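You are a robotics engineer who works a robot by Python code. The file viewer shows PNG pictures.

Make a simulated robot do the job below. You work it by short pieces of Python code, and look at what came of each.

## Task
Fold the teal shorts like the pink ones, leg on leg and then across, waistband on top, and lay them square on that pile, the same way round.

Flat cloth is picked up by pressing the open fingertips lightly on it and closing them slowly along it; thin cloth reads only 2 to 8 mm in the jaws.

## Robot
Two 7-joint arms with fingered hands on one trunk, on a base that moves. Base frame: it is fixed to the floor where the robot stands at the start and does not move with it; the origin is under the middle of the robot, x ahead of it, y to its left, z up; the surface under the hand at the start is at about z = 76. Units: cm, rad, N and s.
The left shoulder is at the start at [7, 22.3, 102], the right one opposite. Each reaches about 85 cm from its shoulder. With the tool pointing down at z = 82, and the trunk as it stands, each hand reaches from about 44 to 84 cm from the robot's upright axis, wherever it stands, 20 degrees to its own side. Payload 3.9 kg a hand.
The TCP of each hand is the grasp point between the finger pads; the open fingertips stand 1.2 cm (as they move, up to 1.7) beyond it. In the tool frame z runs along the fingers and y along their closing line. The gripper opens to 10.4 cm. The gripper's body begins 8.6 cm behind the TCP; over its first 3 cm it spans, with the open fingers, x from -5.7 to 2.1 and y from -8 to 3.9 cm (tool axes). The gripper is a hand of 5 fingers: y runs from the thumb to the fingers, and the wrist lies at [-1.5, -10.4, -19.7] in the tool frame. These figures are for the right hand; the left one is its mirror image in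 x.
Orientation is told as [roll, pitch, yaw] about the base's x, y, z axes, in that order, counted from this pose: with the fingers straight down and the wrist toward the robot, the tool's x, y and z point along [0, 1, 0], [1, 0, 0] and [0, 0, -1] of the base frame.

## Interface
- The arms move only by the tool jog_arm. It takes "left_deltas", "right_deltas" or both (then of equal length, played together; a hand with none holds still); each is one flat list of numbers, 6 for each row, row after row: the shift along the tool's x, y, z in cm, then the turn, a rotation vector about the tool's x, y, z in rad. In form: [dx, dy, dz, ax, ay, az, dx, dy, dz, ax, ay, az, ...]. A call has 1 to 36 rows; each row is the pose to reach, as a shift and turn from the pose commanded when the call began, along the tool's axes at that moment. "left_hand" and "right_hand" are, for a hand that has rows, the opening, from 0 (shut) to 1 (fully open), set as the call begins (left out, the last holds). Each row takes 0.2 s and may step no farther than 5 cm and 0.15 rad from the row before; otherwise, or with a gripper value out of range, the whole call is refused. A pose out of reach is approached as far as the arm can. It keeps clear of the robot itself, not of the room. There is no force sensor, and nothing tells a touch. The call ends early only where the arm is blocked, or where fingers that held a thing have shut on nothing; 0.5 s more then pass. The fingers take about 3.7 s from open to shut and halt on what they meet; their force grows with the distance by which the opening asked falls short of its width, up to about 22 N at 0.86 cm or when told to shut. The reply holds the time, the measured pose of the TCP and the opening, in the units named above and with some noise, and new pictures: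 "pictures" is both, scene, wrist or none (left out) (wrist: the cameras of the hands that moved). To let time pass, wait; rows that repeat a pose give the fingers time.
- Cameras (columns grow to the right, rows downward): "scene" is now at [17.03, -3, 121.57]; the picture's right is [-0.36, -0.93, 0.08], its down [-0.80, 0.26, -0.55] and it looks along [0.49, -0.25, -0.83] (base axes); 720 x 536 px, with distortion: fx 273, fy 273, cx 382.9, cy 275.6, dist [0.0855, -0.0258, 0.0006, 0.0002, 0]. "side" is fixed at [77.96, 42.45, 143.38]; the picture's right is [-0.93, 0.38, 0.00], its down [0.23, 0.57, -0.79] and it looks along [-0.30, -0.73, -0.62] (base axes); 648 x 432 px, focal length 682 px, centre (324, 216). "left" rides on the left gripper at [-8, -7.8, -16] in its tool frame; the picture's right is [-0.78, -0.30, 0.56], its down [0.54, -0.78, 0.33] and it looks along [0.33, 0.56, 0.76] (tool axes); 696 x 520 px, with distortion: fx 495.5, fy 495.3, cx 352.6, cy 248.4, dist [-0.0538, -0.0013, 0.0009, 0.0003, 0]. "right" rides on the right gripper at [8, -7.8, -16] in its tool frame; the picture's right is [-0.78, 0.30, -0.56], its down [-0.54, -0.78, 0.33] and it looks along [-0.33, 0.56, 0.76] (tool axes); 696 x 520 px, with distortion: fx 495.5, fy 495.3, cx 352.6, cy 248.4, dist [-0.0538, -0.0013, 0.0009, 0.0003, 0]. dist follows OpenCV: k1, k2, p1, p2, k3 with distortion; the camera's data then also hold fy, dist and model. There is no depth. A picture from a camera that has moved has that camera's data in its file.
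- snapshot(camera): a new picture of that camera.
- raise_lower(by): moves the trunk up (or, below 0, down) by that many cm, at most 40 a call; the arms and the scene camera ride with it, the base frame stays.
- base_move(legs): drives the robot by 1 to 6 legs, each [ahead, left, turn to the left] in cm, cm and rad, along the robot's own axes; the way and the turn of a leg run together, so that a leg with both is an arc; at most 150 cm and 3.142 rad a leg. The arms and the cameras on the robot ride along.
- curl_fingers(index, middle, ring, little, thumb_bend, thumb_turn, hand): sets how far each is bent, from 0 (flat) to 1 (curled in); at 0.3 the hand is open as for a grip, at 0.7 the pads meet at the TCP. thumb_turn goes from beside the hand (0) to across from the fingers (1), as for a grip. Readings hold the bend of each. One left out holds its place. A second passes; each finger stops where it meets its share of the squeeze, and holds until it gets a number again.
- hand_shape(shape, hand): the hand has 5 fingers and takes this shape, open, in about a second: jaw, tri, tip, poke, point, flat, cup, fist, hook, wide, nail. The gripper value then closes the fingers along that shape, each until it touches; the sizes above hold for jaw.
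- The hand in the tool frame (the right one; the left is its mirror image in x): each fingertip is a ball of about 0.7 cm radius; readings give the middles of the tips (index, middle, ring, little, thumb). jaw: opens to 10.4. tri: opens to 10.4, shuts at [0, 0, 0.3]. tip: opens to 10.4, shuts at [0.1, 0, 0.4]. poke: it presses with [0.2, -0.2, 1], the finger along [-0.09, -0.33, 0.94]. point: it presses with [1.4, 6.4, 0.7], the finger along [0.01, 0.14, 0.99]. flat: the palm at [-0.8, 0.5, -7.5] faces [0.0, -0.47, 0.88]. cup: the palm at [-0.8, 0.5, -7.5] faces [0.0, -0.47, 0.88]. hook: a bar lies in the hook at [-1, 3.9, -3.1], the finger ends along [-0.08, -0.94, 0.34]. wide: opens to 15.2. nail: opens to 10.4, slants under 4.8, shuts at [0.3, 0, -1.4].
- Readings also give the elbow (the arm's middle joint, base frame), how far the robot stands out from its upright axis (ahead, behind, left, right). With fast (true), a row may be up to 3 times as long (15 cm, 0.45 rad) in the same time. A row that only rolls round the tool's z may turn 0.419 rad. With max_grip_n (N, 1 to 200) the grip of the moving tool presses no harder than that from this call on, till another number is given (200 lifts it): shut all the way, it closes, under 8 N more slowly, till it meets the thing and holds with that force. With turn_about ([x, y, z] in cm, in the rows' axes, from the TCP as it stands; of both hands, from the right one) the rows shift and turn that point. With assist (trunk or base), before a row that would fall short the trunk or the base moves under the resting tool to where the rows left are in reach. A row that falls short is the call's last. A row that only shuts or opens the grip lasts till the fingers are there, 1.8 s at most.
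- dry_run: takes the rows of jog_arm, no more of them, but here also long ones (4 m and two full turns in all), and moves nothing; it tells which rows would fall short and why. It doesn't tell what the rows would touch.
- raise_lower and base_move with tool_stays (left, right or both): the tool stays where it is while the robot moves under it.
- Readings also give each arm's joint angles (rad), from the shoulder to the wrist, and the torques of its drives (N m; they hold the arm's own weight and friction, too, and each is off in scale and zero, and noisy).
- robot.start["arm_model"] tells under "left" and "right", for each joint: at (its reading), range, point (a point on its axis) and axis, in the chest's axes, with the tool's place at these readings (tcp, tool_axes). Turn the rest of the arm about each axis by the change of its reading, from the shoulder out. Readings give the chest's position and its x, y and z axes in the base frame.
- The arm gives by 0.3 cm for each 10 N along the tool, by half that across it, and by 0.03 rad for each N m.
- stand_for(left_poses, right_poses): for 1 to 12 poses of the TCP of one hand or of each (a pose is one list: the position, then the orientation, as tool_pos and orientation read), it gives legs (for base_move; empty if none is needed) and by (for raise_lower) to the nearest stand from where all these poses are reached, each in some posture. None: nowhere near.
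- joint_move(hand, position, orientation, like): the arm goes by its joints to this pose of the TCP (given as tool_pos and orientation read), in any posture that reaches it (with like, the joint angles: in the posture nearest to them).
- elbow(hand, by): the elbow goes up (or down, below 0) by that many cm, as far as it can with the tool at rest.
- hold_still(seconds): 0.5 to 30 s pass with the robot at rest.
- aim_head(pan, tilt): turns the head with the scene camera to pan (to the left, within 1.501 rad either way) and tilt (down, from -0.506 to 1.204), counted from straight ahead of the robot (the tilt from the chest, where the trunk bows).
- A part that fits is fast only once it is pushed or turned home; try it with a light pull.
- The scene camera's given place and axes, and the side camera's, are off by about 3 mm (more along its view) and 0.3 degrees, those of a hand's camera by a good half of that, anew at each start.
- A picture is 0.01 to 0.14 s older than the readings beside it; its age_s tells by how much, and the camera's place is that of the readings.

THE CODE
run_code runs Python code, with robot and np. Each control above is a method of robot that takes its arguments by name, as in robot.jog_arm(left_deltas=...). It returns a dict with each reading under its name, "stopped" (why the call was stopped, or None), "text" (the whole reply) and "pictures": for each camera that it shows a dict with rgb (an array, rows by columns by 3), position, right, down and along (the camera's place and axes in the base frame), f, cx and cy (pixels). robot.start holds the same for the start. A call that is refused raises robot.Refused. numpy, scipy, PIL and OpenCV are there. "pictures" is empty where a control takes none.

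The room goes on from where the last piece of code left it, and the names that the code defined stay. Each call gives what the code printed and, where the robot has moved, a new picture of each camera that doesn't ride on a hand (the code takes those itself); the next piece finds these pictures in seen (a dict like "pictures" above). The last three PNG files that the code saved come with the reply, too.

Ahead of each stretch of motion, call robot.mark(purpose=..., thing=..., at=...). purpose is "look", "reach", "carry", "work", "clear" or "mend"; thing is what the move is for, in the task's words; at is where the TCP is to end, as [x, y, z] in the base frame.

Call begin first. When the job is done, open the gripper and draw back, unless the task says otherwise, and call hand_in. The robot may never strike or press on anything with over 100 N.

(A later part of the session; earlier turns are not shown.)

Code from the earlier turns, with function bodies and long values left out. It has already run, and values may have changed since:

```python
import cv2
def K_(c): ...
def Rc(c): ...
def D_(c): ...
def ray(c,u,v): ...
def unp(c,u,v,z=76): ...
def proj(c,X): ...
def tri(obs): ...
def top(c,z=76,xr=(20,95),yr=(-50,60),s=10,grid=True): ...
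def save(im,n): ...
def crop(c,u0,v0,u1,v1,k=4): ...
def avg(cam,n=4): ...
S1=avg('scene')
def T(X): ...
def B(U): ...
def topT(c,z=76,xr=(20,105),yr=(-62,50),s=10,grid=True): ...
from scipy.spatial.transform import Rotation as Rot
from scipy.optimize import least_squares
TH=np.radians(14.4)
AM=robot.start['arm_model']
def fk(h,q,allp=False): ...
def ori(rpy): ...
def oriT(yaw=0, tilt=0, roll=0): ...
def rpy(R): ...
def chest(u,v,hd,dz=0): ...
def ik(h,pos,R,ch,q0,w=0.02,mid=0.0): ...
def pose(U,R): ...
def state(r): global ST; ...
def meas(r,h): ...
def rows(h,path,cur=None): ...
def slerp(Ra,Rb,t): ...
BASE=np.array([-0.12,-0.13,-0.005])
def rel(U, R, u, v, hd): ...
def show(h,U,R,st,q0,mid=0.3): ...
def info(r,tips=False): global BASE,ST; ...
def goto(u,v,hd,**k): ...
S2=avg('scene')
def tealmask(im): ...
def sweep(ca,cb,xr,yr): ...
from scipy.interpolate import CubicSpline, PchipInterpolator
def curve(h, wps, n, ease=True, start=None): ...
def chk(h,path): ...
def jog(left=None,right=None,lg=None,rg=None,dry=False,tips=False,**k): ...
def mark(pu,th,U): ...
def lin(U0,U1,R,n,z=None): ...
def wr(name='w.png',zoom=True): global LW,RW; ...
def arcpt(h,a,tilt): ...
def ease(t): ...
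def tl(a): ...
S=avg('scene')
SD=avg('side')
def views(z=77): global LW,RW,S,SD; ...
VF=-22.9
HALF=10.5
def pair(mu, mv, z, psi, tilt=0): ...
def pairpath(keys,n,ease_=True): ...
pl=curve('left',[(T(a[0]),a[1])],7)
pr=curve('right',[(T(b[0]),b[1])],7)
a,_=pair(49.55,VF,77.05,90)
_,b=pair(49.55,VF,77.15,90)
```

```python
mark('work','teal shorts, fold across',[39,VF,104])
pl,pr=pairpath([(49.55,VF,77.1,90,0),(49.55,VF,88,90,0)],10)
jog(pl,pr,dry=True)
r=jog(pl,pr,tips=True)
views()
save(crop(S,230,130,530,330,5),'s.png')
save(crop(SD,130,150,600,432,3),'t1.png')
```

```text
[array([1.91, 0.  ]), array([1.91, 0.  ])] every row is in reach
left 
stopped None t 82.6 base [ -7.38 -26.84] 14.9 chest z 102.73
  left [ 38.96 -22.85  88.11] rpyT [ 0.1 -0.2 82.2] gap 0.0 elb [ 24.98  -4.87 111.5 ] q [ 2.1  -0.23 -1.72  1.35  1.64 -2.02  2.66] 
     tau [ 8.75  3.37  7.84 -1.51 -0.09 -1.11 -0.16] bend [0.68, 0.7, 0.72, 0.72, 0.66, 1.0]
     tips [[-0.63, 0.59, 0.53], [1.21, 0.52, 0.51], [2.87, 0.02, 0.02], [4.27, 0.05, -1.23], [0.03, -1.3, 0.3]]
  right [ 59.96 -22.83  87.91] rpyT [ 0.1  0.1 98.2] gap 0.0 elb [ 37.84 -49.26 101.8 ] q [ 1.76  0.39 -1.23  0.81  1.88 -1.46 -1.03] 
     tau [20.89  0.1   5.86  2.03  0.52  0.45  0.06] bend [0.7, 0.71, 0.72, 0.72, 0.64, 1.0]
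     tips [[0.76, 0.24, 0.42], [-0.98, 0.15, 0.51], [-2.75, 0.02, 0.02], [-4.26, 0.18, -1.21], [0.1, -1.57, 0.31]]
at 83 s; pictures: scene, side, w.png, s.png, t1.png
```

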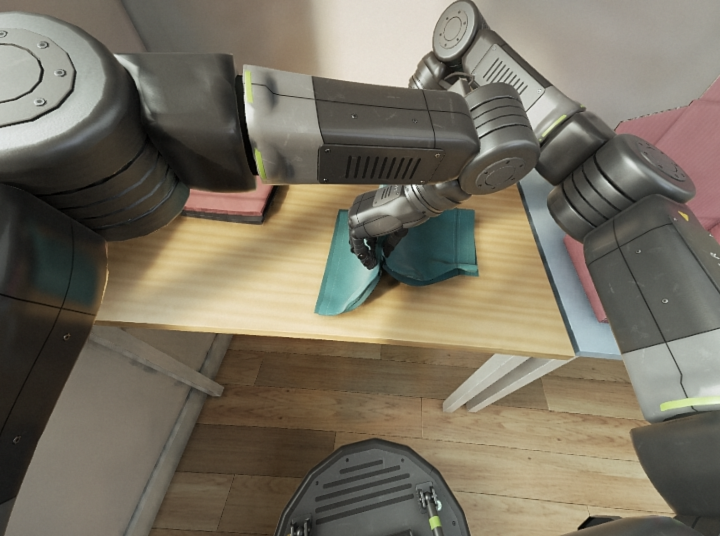

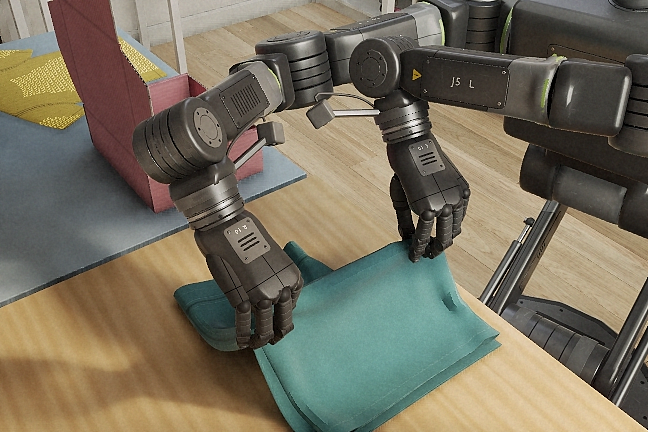

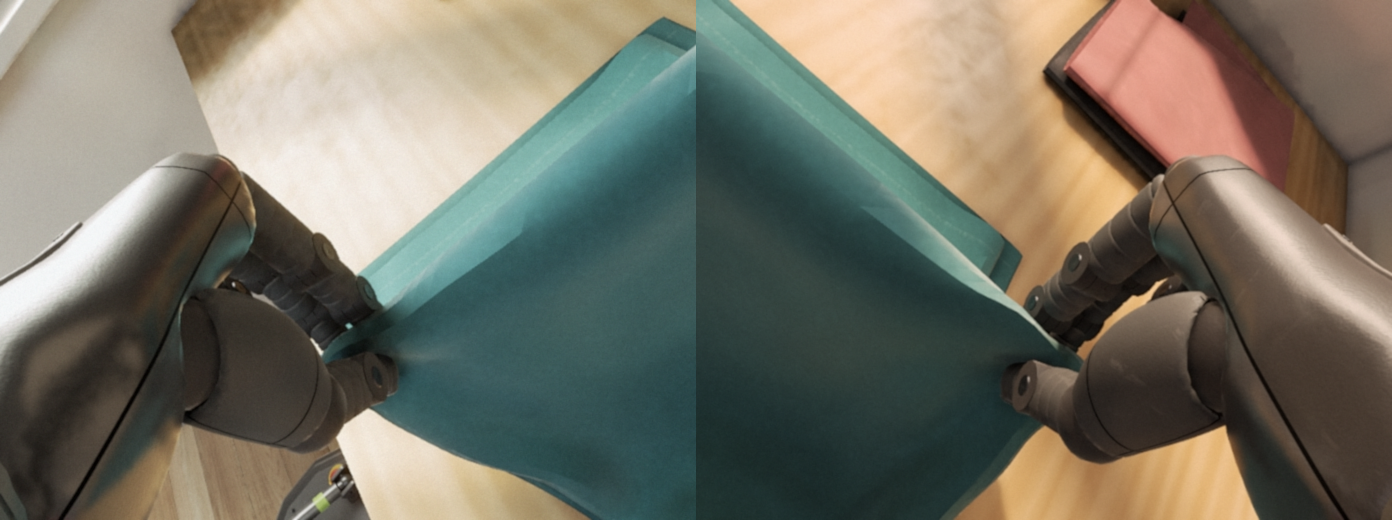

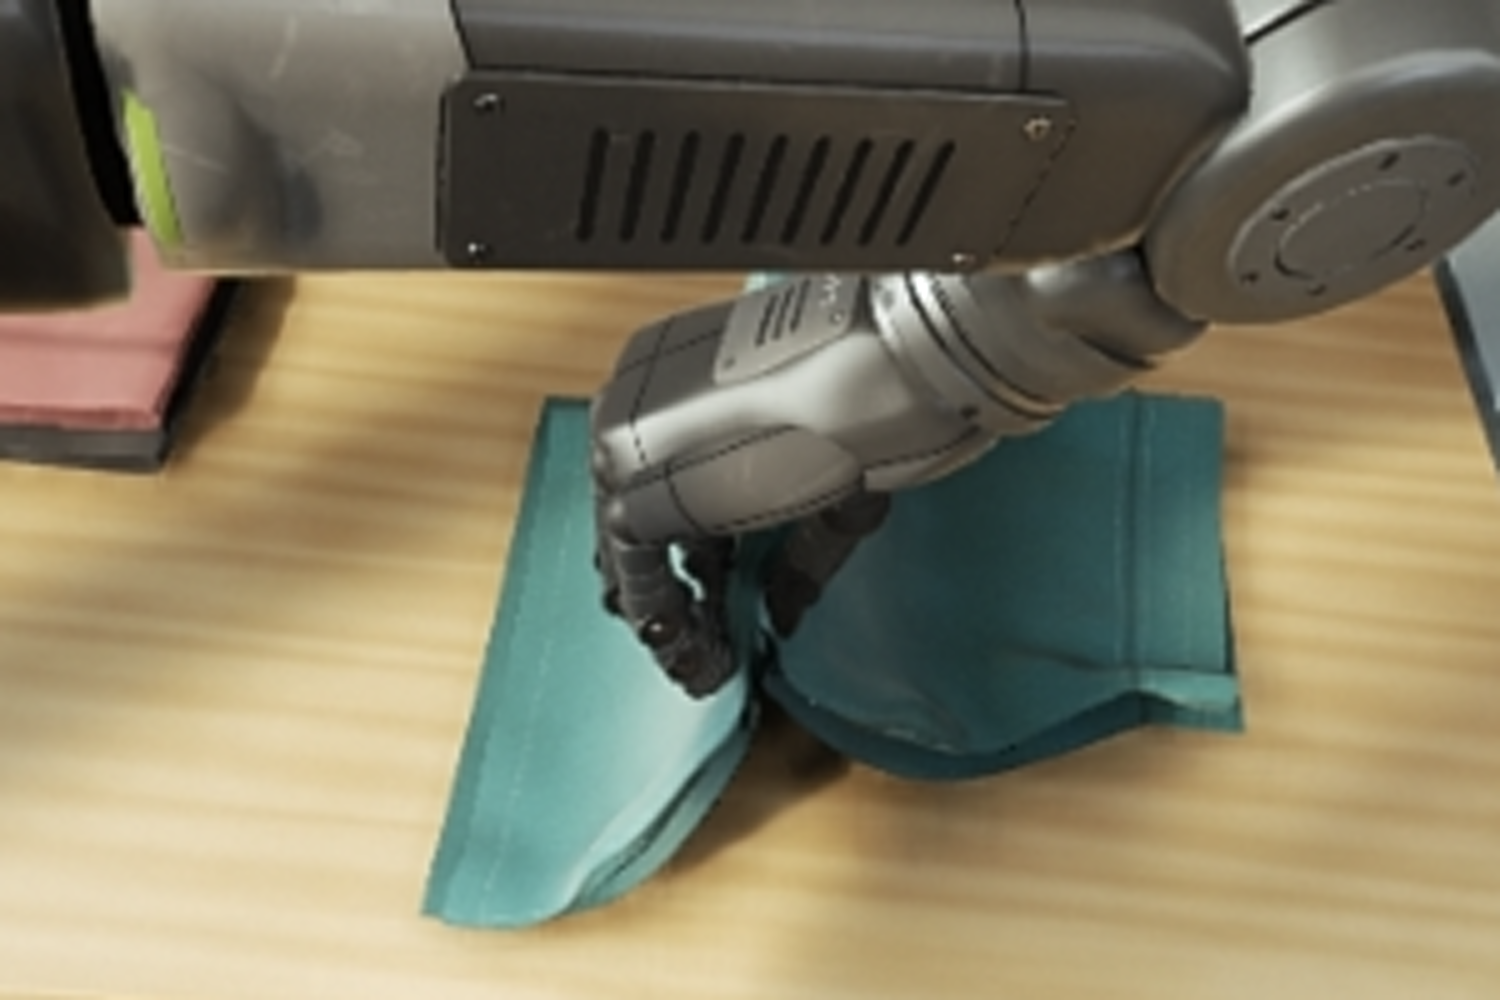

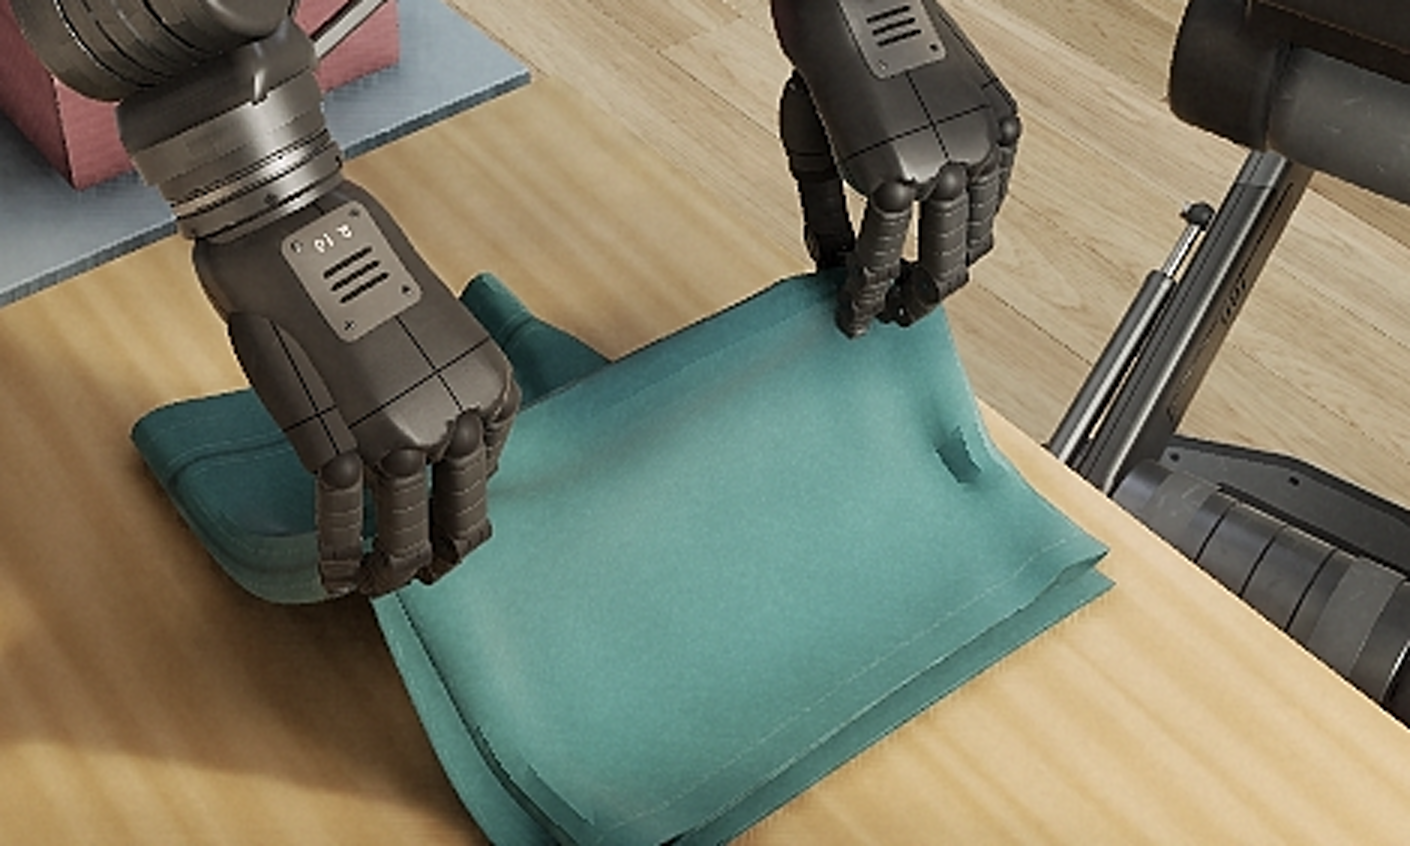

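```python
def ik3(h,pos,R,ch,q0,j3=-1.5):
    cp,cR=ch;p=cR.T@(pos-cp);Rr=cR.T@R
    rg=np.array(AM[h]['range']);q0=np.clip(q0,rg[:,0]+.021,rg[:,1]-.021)
    def f(q):
        a,b=fk(h,q);return np.r_[a-p,30*cv2.Rodrigues(b@Rr.T)[0].ravel(),0.5*(q[2]-j3)]
    s=least_squares(f,q0,bounds=(rg[:,0]+.02,rg[:,1]-.02),max_nfev=60)
    return s.x,np.linalg.norm(s.fun[:6])
VM=18.0
for st in [(17,-18,20),(18,-15,20),(18,-14,12),(18,-20,12),(5,-14,15),(0,-10,15)]:
    print(st);ch=chest(*st)
    q={'left':np.array([2,.4,-1.5,1.4,1.2,-1.3,.8]),'right':np.array([2,.2,-1.5,1.2,1.2,-1.3,.8])}
    for k in [(53,VM,105,0,-15),(60,VM,97,0,-15),(70,VM,88,0,-15),(79,VM,81,0,-15),(79,VM,81,0,0)]:
        a,b=pair(*k);s=''
        for h,pp in (('left',a),('right',b)):
            q[h],e=ik3(h,pp[0],pp[1],ch,q[h]);pts=fk(h,q[h],True)[2]
            s+=f' | {h[0]} e={e:.1f} elb {T(ch[0]+ch[1]@pts[3]).round(0)} q2,4,6 {q[h][[1,3,5]]}'
        print('  ',k,s)
```

```text
(17, -18, 20)
   (53, 18.0, 105, 0, -15)  | l e=0.0 elb [ 23.  36. 111.] q2,4,6 [ 1.01  1.52 -1.69] | r e=0.0 elb [ 55. -25. 121.] q2,4,6 [-0.04  1.39 -1.72]
   (60, 18.0, 97, 0, -15)  | l e=0.0 elb [ 27.  36. 109.] q2,4,6 [ 0.91  1.44 -1.51] | r e=0.0 elb [ 59. -25. 114.] q2,4,6 [ 0.03  1.41 -1.69]
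   (70, 18.0, 88, 0, -15)  | l e=0.0 elb [ 35.  32. 105.] q2,4,6 [ 0.64  1.06 -1.34] | r e=0.0 elb [ 62. -25. 106.] q2,4,6 [ 0.06  1.22 -1.57]
   (79, 18.0, 81, 0, -15)  | l e=0.7 elb [ 46.  19. 102.] q2,4,6 [ 0.13  0.13 -1.25] | r e=0.0 elb [ 61. -23. 102.] q2,4,6 [-0.03  0.8  -1.39]
   (79, 18.0, 81, 0, 0)  | l e=3.3 elb [ 46.  19. 102.] q2,4,6 [ 0.14  0.05 -1.09] | r e=0.0 elb [ 62. -25. 100.] q2,4,6 [ 0.05  1.1  -1.41]
(18, -15, 20)
   (53, 18.0, 105, 0, -15)  | l e=0.0 elb [ 23.  39. 112.] q2,4,6 [ 1.01  1.63 -1.68] | r e=0.0 elb [ 56. -24. 122.] q2,4,6 [ 0.05  1.53 -1.71]
   (60, 18.0, 97, 0, -15)  | l e=0.0 elb [ 28.  39. 109.] q2,4,6 [ 0.92  1.55 -1.51] | r e=0.0 elb [ 61. -25. 115.] q2,4,6 [ 0.11  1.56 -1.69]
   (70, 18.0, 88, 0, -15)  | l e=0.0 elb [ 36.  35. 105.] q2,4,6 [ 0.67  1.21 -1.34] | r e=0.0 elb [ 64. -25. 106.] q2,4,6 [ 0.16  1.38 -1.59]
   (79, 18.0, 81, 0, -15)  | l e=0.0 elb [ 44.  26. 102.] q2,4,6 [ 0.29  0.53 -1.23] | r e=0.0 elb [ 63. -24. 101.] q2,4,6 [ 0.1   1.03 -1.43]
   (79, 18.0, 81, 0, 0)  | l e=0.0 elb [ 39.  33. 100.] q2,4,6 [ 0.56  1.03 -0.94] | r e=0.0 elb [ 64. -25. 100.] q2,4,6 [ 0.15  1.28 -1.46]
(18, -14, 12)
   (53, 18.0, 105, 0, -15)  | l e=0.0 elb [ 25.  41. 110.] q2,4,6 [ 1.2   1.75 -1.76] | r e=0.0 elb [ 53. -25. 123.] q2,4,6 [-0.07  1.45 -1.65]
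   (60, 18.0, 97, 0, -15)  | l e=0.0 elb [ 29.  40. 108.] q2,4,6 [ 1.13  1.69 -1.55] | r e=0.0 elb [ 58. -25. 115.] q2,4,6 [-0.03  1.46 -1.64]
   (70, 18.0, 88, 0, -15)  | l e=0.0 elb [ 36.  38. 104.] q2,4,6 [ 0.91  1.4  -1.35] | r e=0.0 elb [ 61. -25. 106.] q2,4,6 [-0.01  1.25 -1.55]
   (79, 18.0, 81, 0, -15)  | l e=0.0 elb [ 44.  32. 102.] q2,4,6 [ 0.61  0.9  -1.23] | r e=0.0 elb [ 60. -22. 102.] q2,4,6 [-0.11  0.82 -1.38]
   (79, 18.0, 81, 0, 0)  | l e=0.0 elb [ 39.  36. 101.] q2,4,6 [ 0.81  1.25 -0.94] | r e=0.0 elb [ 61. -25. 100.] q2,4,6 [-0.03  1.13 -1.39]
(18, -20, 12)
   (53, 18.0, 105, 0, -15)  | l e=0.0 elb [ 24.  35. 109.] q2,4,6 [ 1.24  1.6  -1.79] | r e=0.0 elb [ 51. -25. 121.] q2,4,6 [-0.26  1.18 -1.67]
   (60, 18.0, 97, 0, -15)  | l e=0.0 elb [ 28.  35. 107.] q2,4,6 [ 1.17  1.54 -1.57] | r e=0.0 elb [ 56. -25. 114.] q2,4,6 [-0.22  1.19 -1.63]
   (70, 18.0, 88, 0, -15)  | l e=0.0 elb [ 35.  32. 104.] q2,4,6 [ 0.93  1.23 -1.36] | r e=0.0 elb [ 58. -25. 106.] q2,4,6 [-0.23  0.94 -1.52]
   (79, 18.0, 81, 0, -15)  | l e=0.0 elb [ 45.  25. 102.] q2,4,6 [ 0.58  0.64 -1.24] | r e=0.8 elb [ 56. -20. 102.] q2,4,6 [-0.38  0.4  -1.29]
   (79, 18.0, 81, 0, 0)  | l e=0.0 elb [ 39.  30. 101.] q2,4,6 [ 0.83  1.07 -0.93] | r e=0.0 elb [ 58. -24. 100.] q2,4,6 [-0.27  0.78 -1.32]
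(5, -14, 15)
   (53, 18.0, 105, 0, -15)  | l e=0.0 elb [ 22.  36. 113.] q2,4,6 [ 0.78  1.23 -1.65] | r e=0.0 elb [ 44. -24. 118.] q2,4,6 [-0.01  1.15 -1.7 ]
   (60, 18.0, 97, 0, -15)  | l e=0.0 elb [ 27.  34. 109.] q2,4,6 [ 0.65  1.05 -1.49] | r e=0.0 elb [ 47. -24. 112.] q2,4,6 [ 0.    1.06 -1.6 ]
   (70, 18.0, 88, 0, -15)  | l e=0.5 elb [ 37.  21. 106.] q2,4,6 [ 0.15  0.13 -1.35] | r e=0.0 elb [ 47. -19. 106.] q2,4,6 [-0.15  0.55 -1.41]
   (79, 18.0, 81, 0, -15)  | l e=7.0 elb [ 37.  19. 102.] q2,4,6 [ 0.11  0.13 -1.1 ] | r e=4.4 elb [ 45. -15. 102.] q2,4,6 [-0.27  0.13 -1.15]
   (79, 18.0, 81, 0, 0)  | l e=2.9 elb [ 37.  20. 101.] q2,4,6 [ 0.13  0.13 -0.91] | r e=0.8 elb [ 44. -14. 101.] q2,4,6 [-0.32  0.13 -1.01]
(0, -10, 15)
   (53, 18.0, 105, 0, -15)  | l e=0.0 elb [ 21.  36. 114.] q2,4,6 [ 0.6   1.06 -1.62] | r e=0.0 elb [ 41. -23. 117.] q2,4,6 [ 0.09  1.13 -1.69]
   (60, 18.0, 97, 0, -15)  | l e=0.0 elb [ 26.  33. 110.] q2,4,6 [ 0.44  0.79 -1.48] | r e=0.0 elb [ 43. -22. 111.] q2,4,6 [ 0.08  0.99 -1.58]
   (70, 18.0, 88, 0, -15)  | l e=3.3 elb [ 32.  22. 106.] q2,4,6 [ 0.07  0.13 -1.27] | r e=0.3 elb [ 40. -12. 106.] q2,4,6 [-0.25  0.13 -1.34]
   (79, 18.0, 81, 0, -15)  | l e=10.1 elb [ 33.  21. 102.] q2,4,6 [ 0.04  0.13 -1.02] | r e=6.2 elb [ 41. -14. 102.] q2,4,6 [-0.18  0.13 -1.1 ]
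   (79, 18.0, 81, 0, 0)  | l e=6.0 elb [ 33.  22. 101.] q2,4,6 [ 0.05  0.13 -0.83] | r e=2.4 elb [ 41. -13. 101.] q2,4,6 [-0.22  0.13 -0.94]
at 83 s; pictures: none, as the robot has not moved
```

```python
for st in [(18,-17,15)]:
  for j3 in [-1.0,-1.9,-2.2,-2.45]:
    print(st,j3);ch=chest(*st)
    q={'left':np.array([2,.4,-1.5,1.4,1.2,-1.3,.8])}
    for k in [(53,VM,105,0,0),(53,VM,105,0,-15),(60,VM,97,0,-15),(70,VM,88,0,-15),(79,VM,81,0,-15),(79,VM,81,0,0)]:
        a,b=pair(*k);s=''
        for h,pp in (('left',a),):
            q[h],e=ik3(h,pp[0],pp[1],ch,q[h],j3);pts=fk(h,q[h],True)[2]
            s+=f' | {h[0]} e={e:.1f} elb {T(ch[0]+ch[1]@pts[3]).round(0)} wrist {T(ch[0]+ch[1]@pts[5]).round(0)} q {q[h]}'
        print('  ',k,s)
print([T(unp(S1,*p,z)) for p,z in [((173,213),92.85),((185,225),92.85),((140,213),92.85),((115,300),92.85)]])
save(crop(S1,80,150,260,380,5),'s.png')
```

```text
(18, -17, 15) -1.0
   (53, 18.0, 105, 0, 0)  | l e=0.0 elb [ 21.  39. 105.] wrist [ 43.  31. 125.] q [ 1.96  1.28 -1.    1.84  1.7  -1.64  0.21]
   (53, 18.0, 105, 0, -15)  | l e=0.0 elb [ 27.  38. 106.] wrist [ 48.  31. 127.] q [ 1.98  1.1  -1.    1.64  1.69 -1.92  0.22]
   (60, 18.0, 97, 0, -15)  | l e=0.0 elb [ 30.  37. 103.] wrist [ 55.  31. 119.] q [ 1.76  1.01 -1.    1.58  1.54 -1.74  0.16]
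   (70, 18.0, 88, 0, -15)  | l e=0.0 elb [37. 34. 99.] wrist [ 65.  31. 110.] q [ 1.61  0.77 -1.    1.26  1.33 -1.57  0.02]
   (79, 18.0, 81, 0, -15)  | l e=0.0 elb [45. 26. 98.] wrist [ 74.  31. 103.] q [ 1.62  0.44 -1.    0.68  1.21 -1.39 -0.25]
   (79, 18.0, 81, 0, 0)  | l e=0.0 elb [39. 31. 95.] wrist [ 69.  31. 101.] q [ 1.48  0.67 -1.    1.1   1.23 -1.14 -0.09]
(18, -17, 15) -1.9
   (53, 18.0, 105, 0, 0)  | l e=0.0 elb [ 17.  38. 110.] wrist [ 43.  31. 125.] q [ 2.71  1.31 -1.9   1.84  1.86 -1.42  0.17]
   (53, 18.0, 105, 0, -15)  | l e=0.0 elb [ 22.  37. 113.] wrist [ 48.  31. 127.] q [ 2.65  1.14 -1.9   1.64  1.95 -1.61  0.14]
   (60, 18.0, 97, 0, -15)  | l e=0.0 elb [ 26.  37. 112.] wrist [ 55.  31. 119.] q [ 2.4   1.05 -1.9   1.58  1.86 -1.39  0.12]
   (70, 18.0, 88, 0, -15)  | l e=0.0 elb [ 35.  34. 109.] wrist [ 65.  31. 110.] q [ 2.12  0.81 -1.9   1.26  1.84 -1.18  0.01]
   (79, 18.0, 81, 0, -15)  | l e=0.0 elb [ 44.  27. 105.] wrist [ 74.  31. 103.] q [ 1.9   0.47 -1.9   0.67  1.98 -1.11 -0.25]
   (79, 18.0, 81, 0, 0)  | l e=0.0 elb [ 39.  32. 105.] wrist [ 69.  31. 101.] q [ 1.93  0.71 -1.9   1.1   1.82 -0.77 -0.07]
(18, -17, 15) -2.2
   (53, 18.0, 105, 0, 0)  | l e=0.0 elb [ 16.  38. 112.] wrist [ 43.  31. 125.] q [ 2.95  1.28 -2.18  1.84  1.91 -1.35  0.14]
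   (53, 18.0, 105, 0, -15)  | l e=0.0 elb [ 20.  36. 116.] wrist [ 48.  31. 127.] q [ 2.86  1.09 -2.2   1.64  2.05 -1.51  0.09]
   (60, 18.0, 97, 0, -15)  | l e=0.0 elb [ 26.  36. 115.] wrist [ 55.  31. 119.] q [ 2.6   1.   -2.2   1.58  1.99 -1.27  0.07]
   (70, 18.0, 88, 0, -15)  | l e=0.0 elb [ 35.  33. 113.] wrist [ 65.  31. 110.] q [ 2.27  0.76 -2.19  1.26  2.04 -1.06 -0.04]
   (79, 18.0, 81, 0, -15)  | l e=0.0 elb [ 45.  26. 107.] wrist [ 74.  31. 103.] q [ 1.98  0.43 -2.2   0.67  2.27 -1.03 -0.31]
   (79, 18.0, 81, 0, 0)  | l e=0.0 elb [ 40.  31. 108.] wrist [ 69.  31. 101.] q [ 2.07  0.65 -2.2   1.1   2.08 -0.65 -0.14]
(18, -17, 15) -2.45
   (53, 18.0, 105, 0, 0)  | l e=0.0 elb [ 16.  38. 112.] wrist [ 43.  31. 125.] q [ 2.95  1.28 -2.18  1.84  1.91 -1.35  0.14]
   (53, 18.0, 105, 0, -15)  | l e=0.0 elb [ 20.  35. 117.] wrist [ 48.  31. 127.] q [ 2.95  1.05 -2.33  1.64  2.1  -1.46  0.07]
   (60, 18.0, 97, 0, -15)  | l e=0.0 elb [ 25.  34. 118.] wrist [ 55.  31. 119.] q [ 2.75  0.92 -2.45  1.58  2.13 -1.16  0.01]
   (70, 18.0, 88, 0, -15)  | l e=0.0 elb [ 36.  31. 116.] wrist [ 65.  31. 110.] q [ 2.4   0.67 -2.45  1.26  2.26 -0.94 -0.13]
   (79, 18.0, 81, 0, -15)  | l e=0.0 elb [ 45.  25. 108.] wrist [ 74.  31. 103.] q [ 2.04  0.38 -2.45  0.67  2.53 -0.98 -0.38]
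   (79, 18.0, 81, 0, 0)  | l e=0.0 elb [ 40.  30. 111.] wrist [ 69.  31. 101.] q [ 2.16  0.58 -2.44  1.1   2.36 -0.55 -0.27]
[array([49.06, 37.62, 92.85]), array([46.43, 34.22, 92.85]), array([48.89, 43.09, 92.85]), array([32.86, 36.19, 92.85])]
at 83 s; pictures: s.png
```

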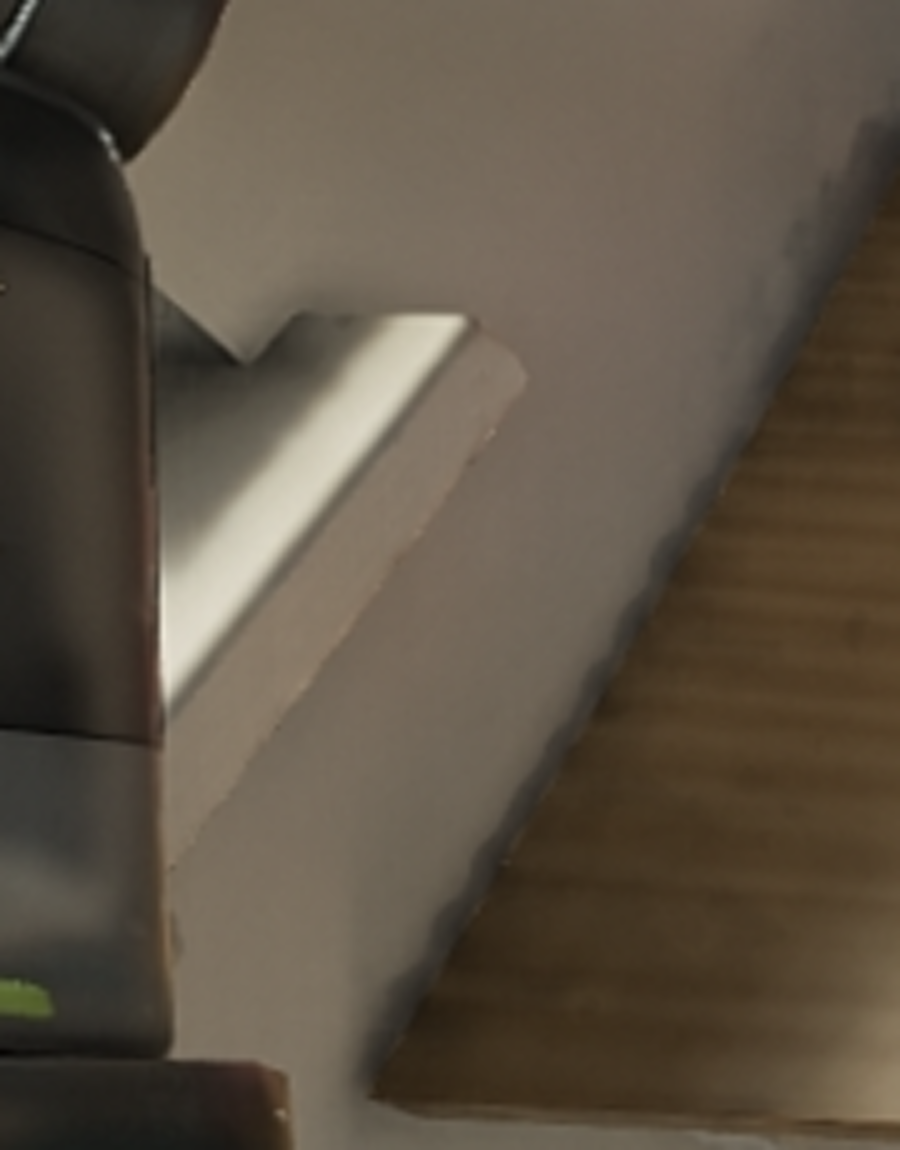

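```python
def after(legs):
    x,y,t=BASE
    for a,l,d in legs:
        x+=np.cos(t)*a-np.sin(t)*l;y+=np.sin(t)*a+np.cos(t)*l;t+=d
    return T([x,y,0])[:2].round(1),round(np.degrees(t-TH),1)
for u in [85,90,95,100,105,110,120]:
    d=robot.stand_for(left_poses=[pose([u,0,90],oriT())],right_poses=[pose([u,-30,90],oriT())])
    print(u,d['text'].replace('\n',' '),after(d['legs']) if d.get('legs') else '')
def inrobot(c,st):
    Rz=Rot.from_euler('z',-(TH+np.radians(st[2]))).as_matrix();c2=dict(c)
    c2['position']=Rz@(np.array(c['position'])-B([st[0],st[1],0]))
    for k in ['right','down','along']: c2[k]=Rz@np.array(c[k])
    return c2
cA=inrobot(SD,(14.75,-12.79,-14.2));cB=inrobot(SD,(-7.38,-26.84,14.9))
for nm,pa,pb in [('gauge top',(505,116),(555,54)),('gauge bottom',(506,184),(550,114)),('chest corner',(484,196),(506,133)),('waist right end',(516,245),(521,160)),('waist right low',(522,268),(524,186))]:
    print(nm,*tri([(cA,*pa),(cB,*pb)]))
```

```text
85 legs: [[30.0, 0.0, 0.0], [0.0, 0.0, -0.262]] by: 0.0 (array([ 21.6, -19.1]), np.float64(-0.1))
90 legs: [[37.5, 0.0, 0.0], [0.0, 0.0, -0.262]] by: 10.0 (array([ 28.9, -17.2]), np.float64(-0.1))
95 legs: [[45.0, 0.0, 0.0], [0.0, 0.0, -0.262]] by: 20.0 (array([ 36.1, -15.2]), np.float64(-0.1))
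100 legs: [[45.0, 0.0, 0.0], [0.0, 0.0, -0.262]] by: 20.0 (array([ 36.1, -15.2]), np.float64(-0.1))
105 legs: [[45.0, 0.0, 0.0], [0.0, 0.0, -0.262]] by: 20.0 (array([ 36.1, -15.2]), np.float64(-0.1))
110 legs: None by: None 
120 legs: None by: None 
gauge top [ 13.21  -7.09 102.18] [array([ 0.1, -0.3]), array([0.1, 0.3])]
gauge bottom [11.61 -6.37 92.2 ] [array([ 0.1, -0.2]), array([0.1, 0.2])]
chest corner [  9.06 -13.5   84.83] [array([ 0.2, -1.1]), array([0.2, 1. ])]
waist right end [  2.73 -11.92  75.87] [array([ 0.6, -6.9]), array([1.4, 5.9])]
waist right low [  0.94 -11.25  70.23] [array([ 0.3, -2.9]), array([0.6, 2.5])]
at 83 s; pictures: scene, side
```

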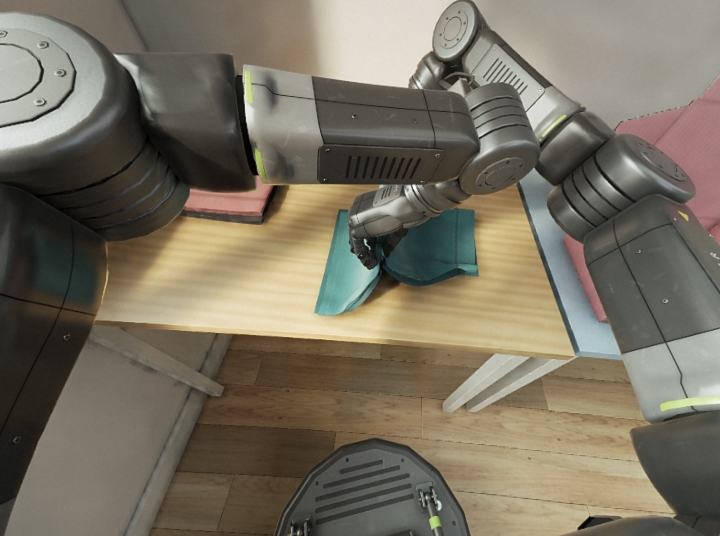

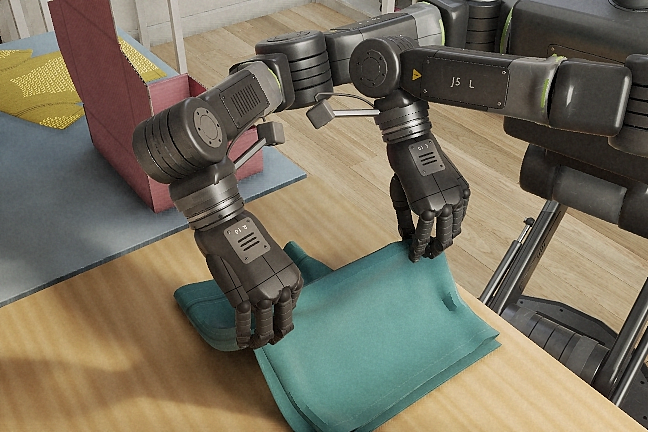

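```python
def moved(c,sa,sb):
    c1=inrobot(c,sa);Rz=Rot.from_euler('z',TH+np.radians(sb[2])).as_matrix();c2=dict(c)
    c2['position']=Rz@c1['position']+B([sb[0],sb[1],0])
    for k in ['right','down','along']: c2[k]=Rz@c1[k]
    return c2
cW=moved(S2,(14.75,-12.79,-14.2),(-7.39,-26.85,14.9))
print('check table corner',T(unp(cW,391,103,76)))
for p in [(0,128),(140,78),(0,163),(0,185),(0,205),(0,235),(0,262),(0,285),(90,195)]:
    print(p,T(unp(cW,*p,92.85)))
for st,dz in [((18,-21,16),0),((22,-23,17),8),((24,-22,17),10),((24,-24,20),10),((26,-25,22),10)]:
    print(st,dz);ch=chest(*st,dz);ch=(ch[0]-ch[1][:,0]*dz*0.15,ch[1])
    q={'left':np.array([2,.4,-1.5,1.4,1.2,-1.3,.8]),'right':np.array([2,.2,-1.5,1.2,1.2,-1.3,.8])}
    for k in [(55,VM,105,0,-12),(60,VM,97,0,-12),(70,VM,88,0,-15),(79,VM,81,0,-15),(79,VM,81,0,0)]:
        a,b=pair(*k);s=''
        for h,pp in (('left',a),('right',b)):
            q[h],e=ik3(h,pp[0],pp[1],ch,q[h],-1.7 if h=='left' else -1.35);pts=fk(h,q[h],True)[2]
            s+=f' | {h[0]} e={e:.1f} elb {T(ch[0]+ch[1]@pts[3]).round(0)} q2,4,6 {q[h][[1,3,5]]}'
        print('  ',k,s)
```

```text
check table corner [97.38 41.65 76.  ]
(0, 128) [12.36 94.74 92.85]
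(140, 78) [44.69 89.94 92.85]
(0, 163) [ 6.96 75.33 92.85]
(0, 185) [ 4.28 65.79 92.85]
(0, 205) [ 2.19 58.4  92.85]
(0, 235) [-0.45 49.07 92.85]
(0, 262) [-2.44 42.06 92.85]
(0, 285) [-3.91 36.89 92.85]
(90, 195) [11.98 46.61 92.85]
(18, -21, 16) 0
   (55, 18.0, 105, 0, -12)  | l e=0.0 elb [ 23.  33. 112.] q2,4,6 [ 1.12  1.5  -1.62] | r e=0.0 elb [ 54. -24. 118.] q2,4,6 [-0.23  1.19 -1.82]
   (60, 18.0, 97, 0, -12)  | l e=0.0 elb [ 25.  34. 109.] q2,4,6 [ 1.09  1.5  -1.43] | r e=0.0 elb [ 58. -25. 111.] q2,4,6 [-0.18  1.26 -1.79]
   (70, 18.0, 88, 0, -15)  | l e=0.0 elb [ 35.  30. 107.] q2,4,6 [ 0.8   1.11 -1.28] | r e=0.0 elb [ 60. -25. 104.] q2,4,6 [-0.17  1.   -1.63]
   (79, 18.0, 81, 0, -15)  | l e=0.0 elb [ 46.  20. 103.] q2,4,6 [ 0.34  0.3  -1.23] | r e=0.0 elb [ 56. -20. 101.] q2,4,6 [-0.35  0.38 -1.35]
   (79, 18.0, 81, 0, 0)  | l e=0.0 elb [ 39.  28. 103.] q2,4,6 [ 0.69  0.93 -0.87] | r e=0.0 elb [ 59. -24.  98.] q2,4,6 [-0.19  0.86 -1.41]
(22, -23, 17) 8
   (55, 18.0, 105, 0, -12)  | l e=0.0 elb [ 21.  32. 115.] q2,4,6 [ 1.3   1.67 -1.49] | r e=0.0 elb [ 59. -23. 120.] q2,4,6 [-0.29  1.33 -1.83]
   (60, 18.0, 97, 0, -12)  | l e=0.0 elb [ 24.  32. 114.] q2,4,6 [ 1.22  1.62 -1.28] | r e=0.0 elb [ 61. -24. 112.] q2,4,6 [-0.24  1.34 -1.81]
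   (70, 18.0, 88, 0, -15)  | l e=0.0 elb [ 35.  30. 111.] q2,4,6 [ 0.89  1.2  -1.13] | r e=0.0 elb [ 62. -25. 106.] q2,4,6 [-0.2   1.05 -1.6 ]
   (79, 18.0, 81, 0, -15)  | l e=0.0 elb [ 46.  21. 107.] q2,4,6 [ 0.45  0.45 -1.09] | r e=0.0 elb [ 58. -21. 105.] q2,4,6 [-0.37  0.41 -1.27]
   (79, 18.0, 81, 0, 0)  | l e=0.0 elb [ 40.  27. 107.] q2,4,6 [ 0.73  0.94 -0.73] | r e=0.0 elb [ 60. -24. 101.] q2,4,6 [-0.25  0.82 -1.35]
(24, -22, 17) 10
   (55, 18.0, 105, 0, -12)  | l e=0.0 elb [ 21.  34. 116.] q2,4,6 [ 1.37  1.78 -1.48] | r e=0.0 elb [ 61. -23. 121.] q2,4,6 [-0.28  1.43 -1.85]
   (60, 18.0, 97, 0, -12)  | l e=0.0 elb [ 24.  34. 115.] q2,4,6 [ 1.28  1.72 -1.24] | r e=0.0 elb [ 63. -24. 112.] q2,4,6 [-0.23  1.43 -1.85]
   (70, 18.0, 88, 0, -15)  | l e=0.0 elb [ 35.  31. 113.] q2,4,6 [ 0.95  1.31 -1.09] | r e=0.0 elb [ 64. -25. 106.] q2,4,6 [-0.17  1.16 -1.62]
   (79, 18.0, 81, 0, -15)  | l e=0.0 elb [ 45.  24. 109.] q2,4,6 [ 0.56  0.69 -1.02] | r e=0.0 elb [ 61. -23. 104.] q2,4,6 [-0.27  0.65 -1.32]
   (79, 18.0, 81, 0, 0)  | l e=0.0 elb [ 40.  29. 108.] q2,4,6 [ 0.78  1.05 -0.68] | r e=0.0 elb [ 62. -25. 101.] q2,4,6 [-0.2   0.94 -1.39]
(24, -24, 20) 10
   (55, 18.0, 105, 0, -12)  | l e=0.0 elb [ 20.  31. 117.] q2,4,6 [ 1.29  1.68 -1.44] | r e=0.0 elb [ 61. -23. 120.] q2,4,6 [-0.28  1.38 -1.86]
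   (60, 18.0, 97, 0, -12)  | l e=0.0 elb [ 24.  31. 115.] q2,4,6 [ 1.2   1.61 -1.23] | r e=0.0 elb [ 63. -24. 112.] q2,4,6 [-0.23  1.38 -1.84]
   (70, 18.0, 88, 0, -15)  | l e=0.0 elb [ 35.  29. 113.] q2,4,6 [ 0.85  1.18 -1.1 ] | r e=0.0 elb [ 64. -26. 106.] q2,4,6 [-0.16  1.12 -1.62]
   (79, 18.0, 81, 0, -15)  | l e=0.0 elb [ 47.  19. 108.] q2,4,6 [ 0.36  0.34 -1.08] | r e=0.0 elb [ 62. -23. 105.] q2,4,6 [-0.27  0.6  -1.31]
   (79, 18.0, 81, 0, 0)  | l e=0.0 elb [ 40.  26. 108.] q2,4,6 [ 0.67  0.89 -0.71] | r e=0.0 elb [ 62. -25. 102.] q2,4,6 [-0.2   0.89 -1.39]
(26, -25, 22) 10
   (55, 18.0, 105, 0, -12)  | l e=0.0 elb [ 20.  30. 117.] q2,4,6 [ 1.29  1.68 -1.44] | r e=0.0 elb [ 63. -22. 120.] q2,4,6 [-0.3   1.38 -1.88]
   (60, 18.0, 97, 0, -12)  | l e=0.0 elb [ 24.  30. 115.] q2,4,6 [ 1.2   1.61 -1.23] | r e=0.0 elb [ 65. -23. 112.] q2,4,6 [-0.24  1.4  -1.87]
   (70, 18.0, 88, 0, -15)  | l e=0.0 elb [ 35.  28. 113.] q2,4,6 [ 0.85  1.2  -1.1 ] | r e=0.0 elb [ 66. -25. 106.] q2,4,6 [-0.15  1.17 -1.65]
   (79, 18.0, 81, 0, -15)  | l e=0.0 elb [ 47.  19. 108.] q2,4,6 [ 0.4   0.44 -1.07] | r e=0.0 elb [ 65. -24. 104.] q2,4,6 [-0.21  0.74 -1.37]
   (79, 18.0, 81, 0, 0)  | l e=0.0 elb [ 40.  25. 108.] q2,4,6 [ 0.68  0.92 -0.71] | r e=0.0 elb [ 64. -25. 101.] q2,4,6 [-0.17  0.97 -1.45]
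at 83 s; pictures: none, as the robot has not moved
```

```python
mark('work','teal shorts, fold across',[39,VF,98])
r=robot.raise_lower(by=10);info(r,True)
print(r['chest position'],r['chest axes'],r['trunk travel left (down, up)'],r['stands out'])
if r['stopped']: print(r['text'])
views()
save(crop(S,230,130,530,380,4),'s.png')
save(crop(SD,100,50,600,432,3),'t1.png')
```

```text
stopped None t 84.3 base [ -7.39 -26.84] 14.9 chest z 111.44
  left [ 39.02 -22.85  96.04] rpyT [ 0.5 -0.3 82.3] gap 0.0 elb [ 21.86  -6.54 120.3 ] q [ 1.98 -0.25 -1.8   1.23  1.62 -1.95  2.54] 
     tau [ 9.59  3.08  7.53 -1.77  0.06 -1.23 -0.12] bend [0.68, 0.7, 0.72, 0.72, 0.66, 1.0]
     tips [[-0.63, 0.59, 0.53], [1.21, 0.52, 0.51], [2.87, 0.02, 0.02], [4.27, 0.05, -1.23], [0.03, -1.3, 0.3]]
  right [ 60.11 -22.79  95.8 ] rpyT [ 0.   0.  98.2] gap 0.0 elb [ 34.41 -43.32 112.5 ] q [ 1.69  0.19 -1.26  0.36  1.9  -1.51 -1.27] 
     tau [23.06  0.72  3.43  2.33  0.48  0.49  0.01] bend [0.7, 0.71, 0.72, 0.72, 0.64, 1.0]
     tips [[0.76, 0.24, 0.42], [-0.98, 0.15, 0.51], [-2.75, 0.02, 0.02], [-4.26, 0.18, -1.21], [0.1, -1.57, 0.31]]
[-0.26, -28.08, 111.44] [[0.8679, 0.4871, -0.0977], [-0.4893, 0.8721, 0.0015], [0.086, 0.0465, 0.9952]] [-22.9, 16.2] [73.0, 40.0, 29.0, 33.0]
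at 88 s; pictures: scene, side, w.png, s.png, t1.png
```

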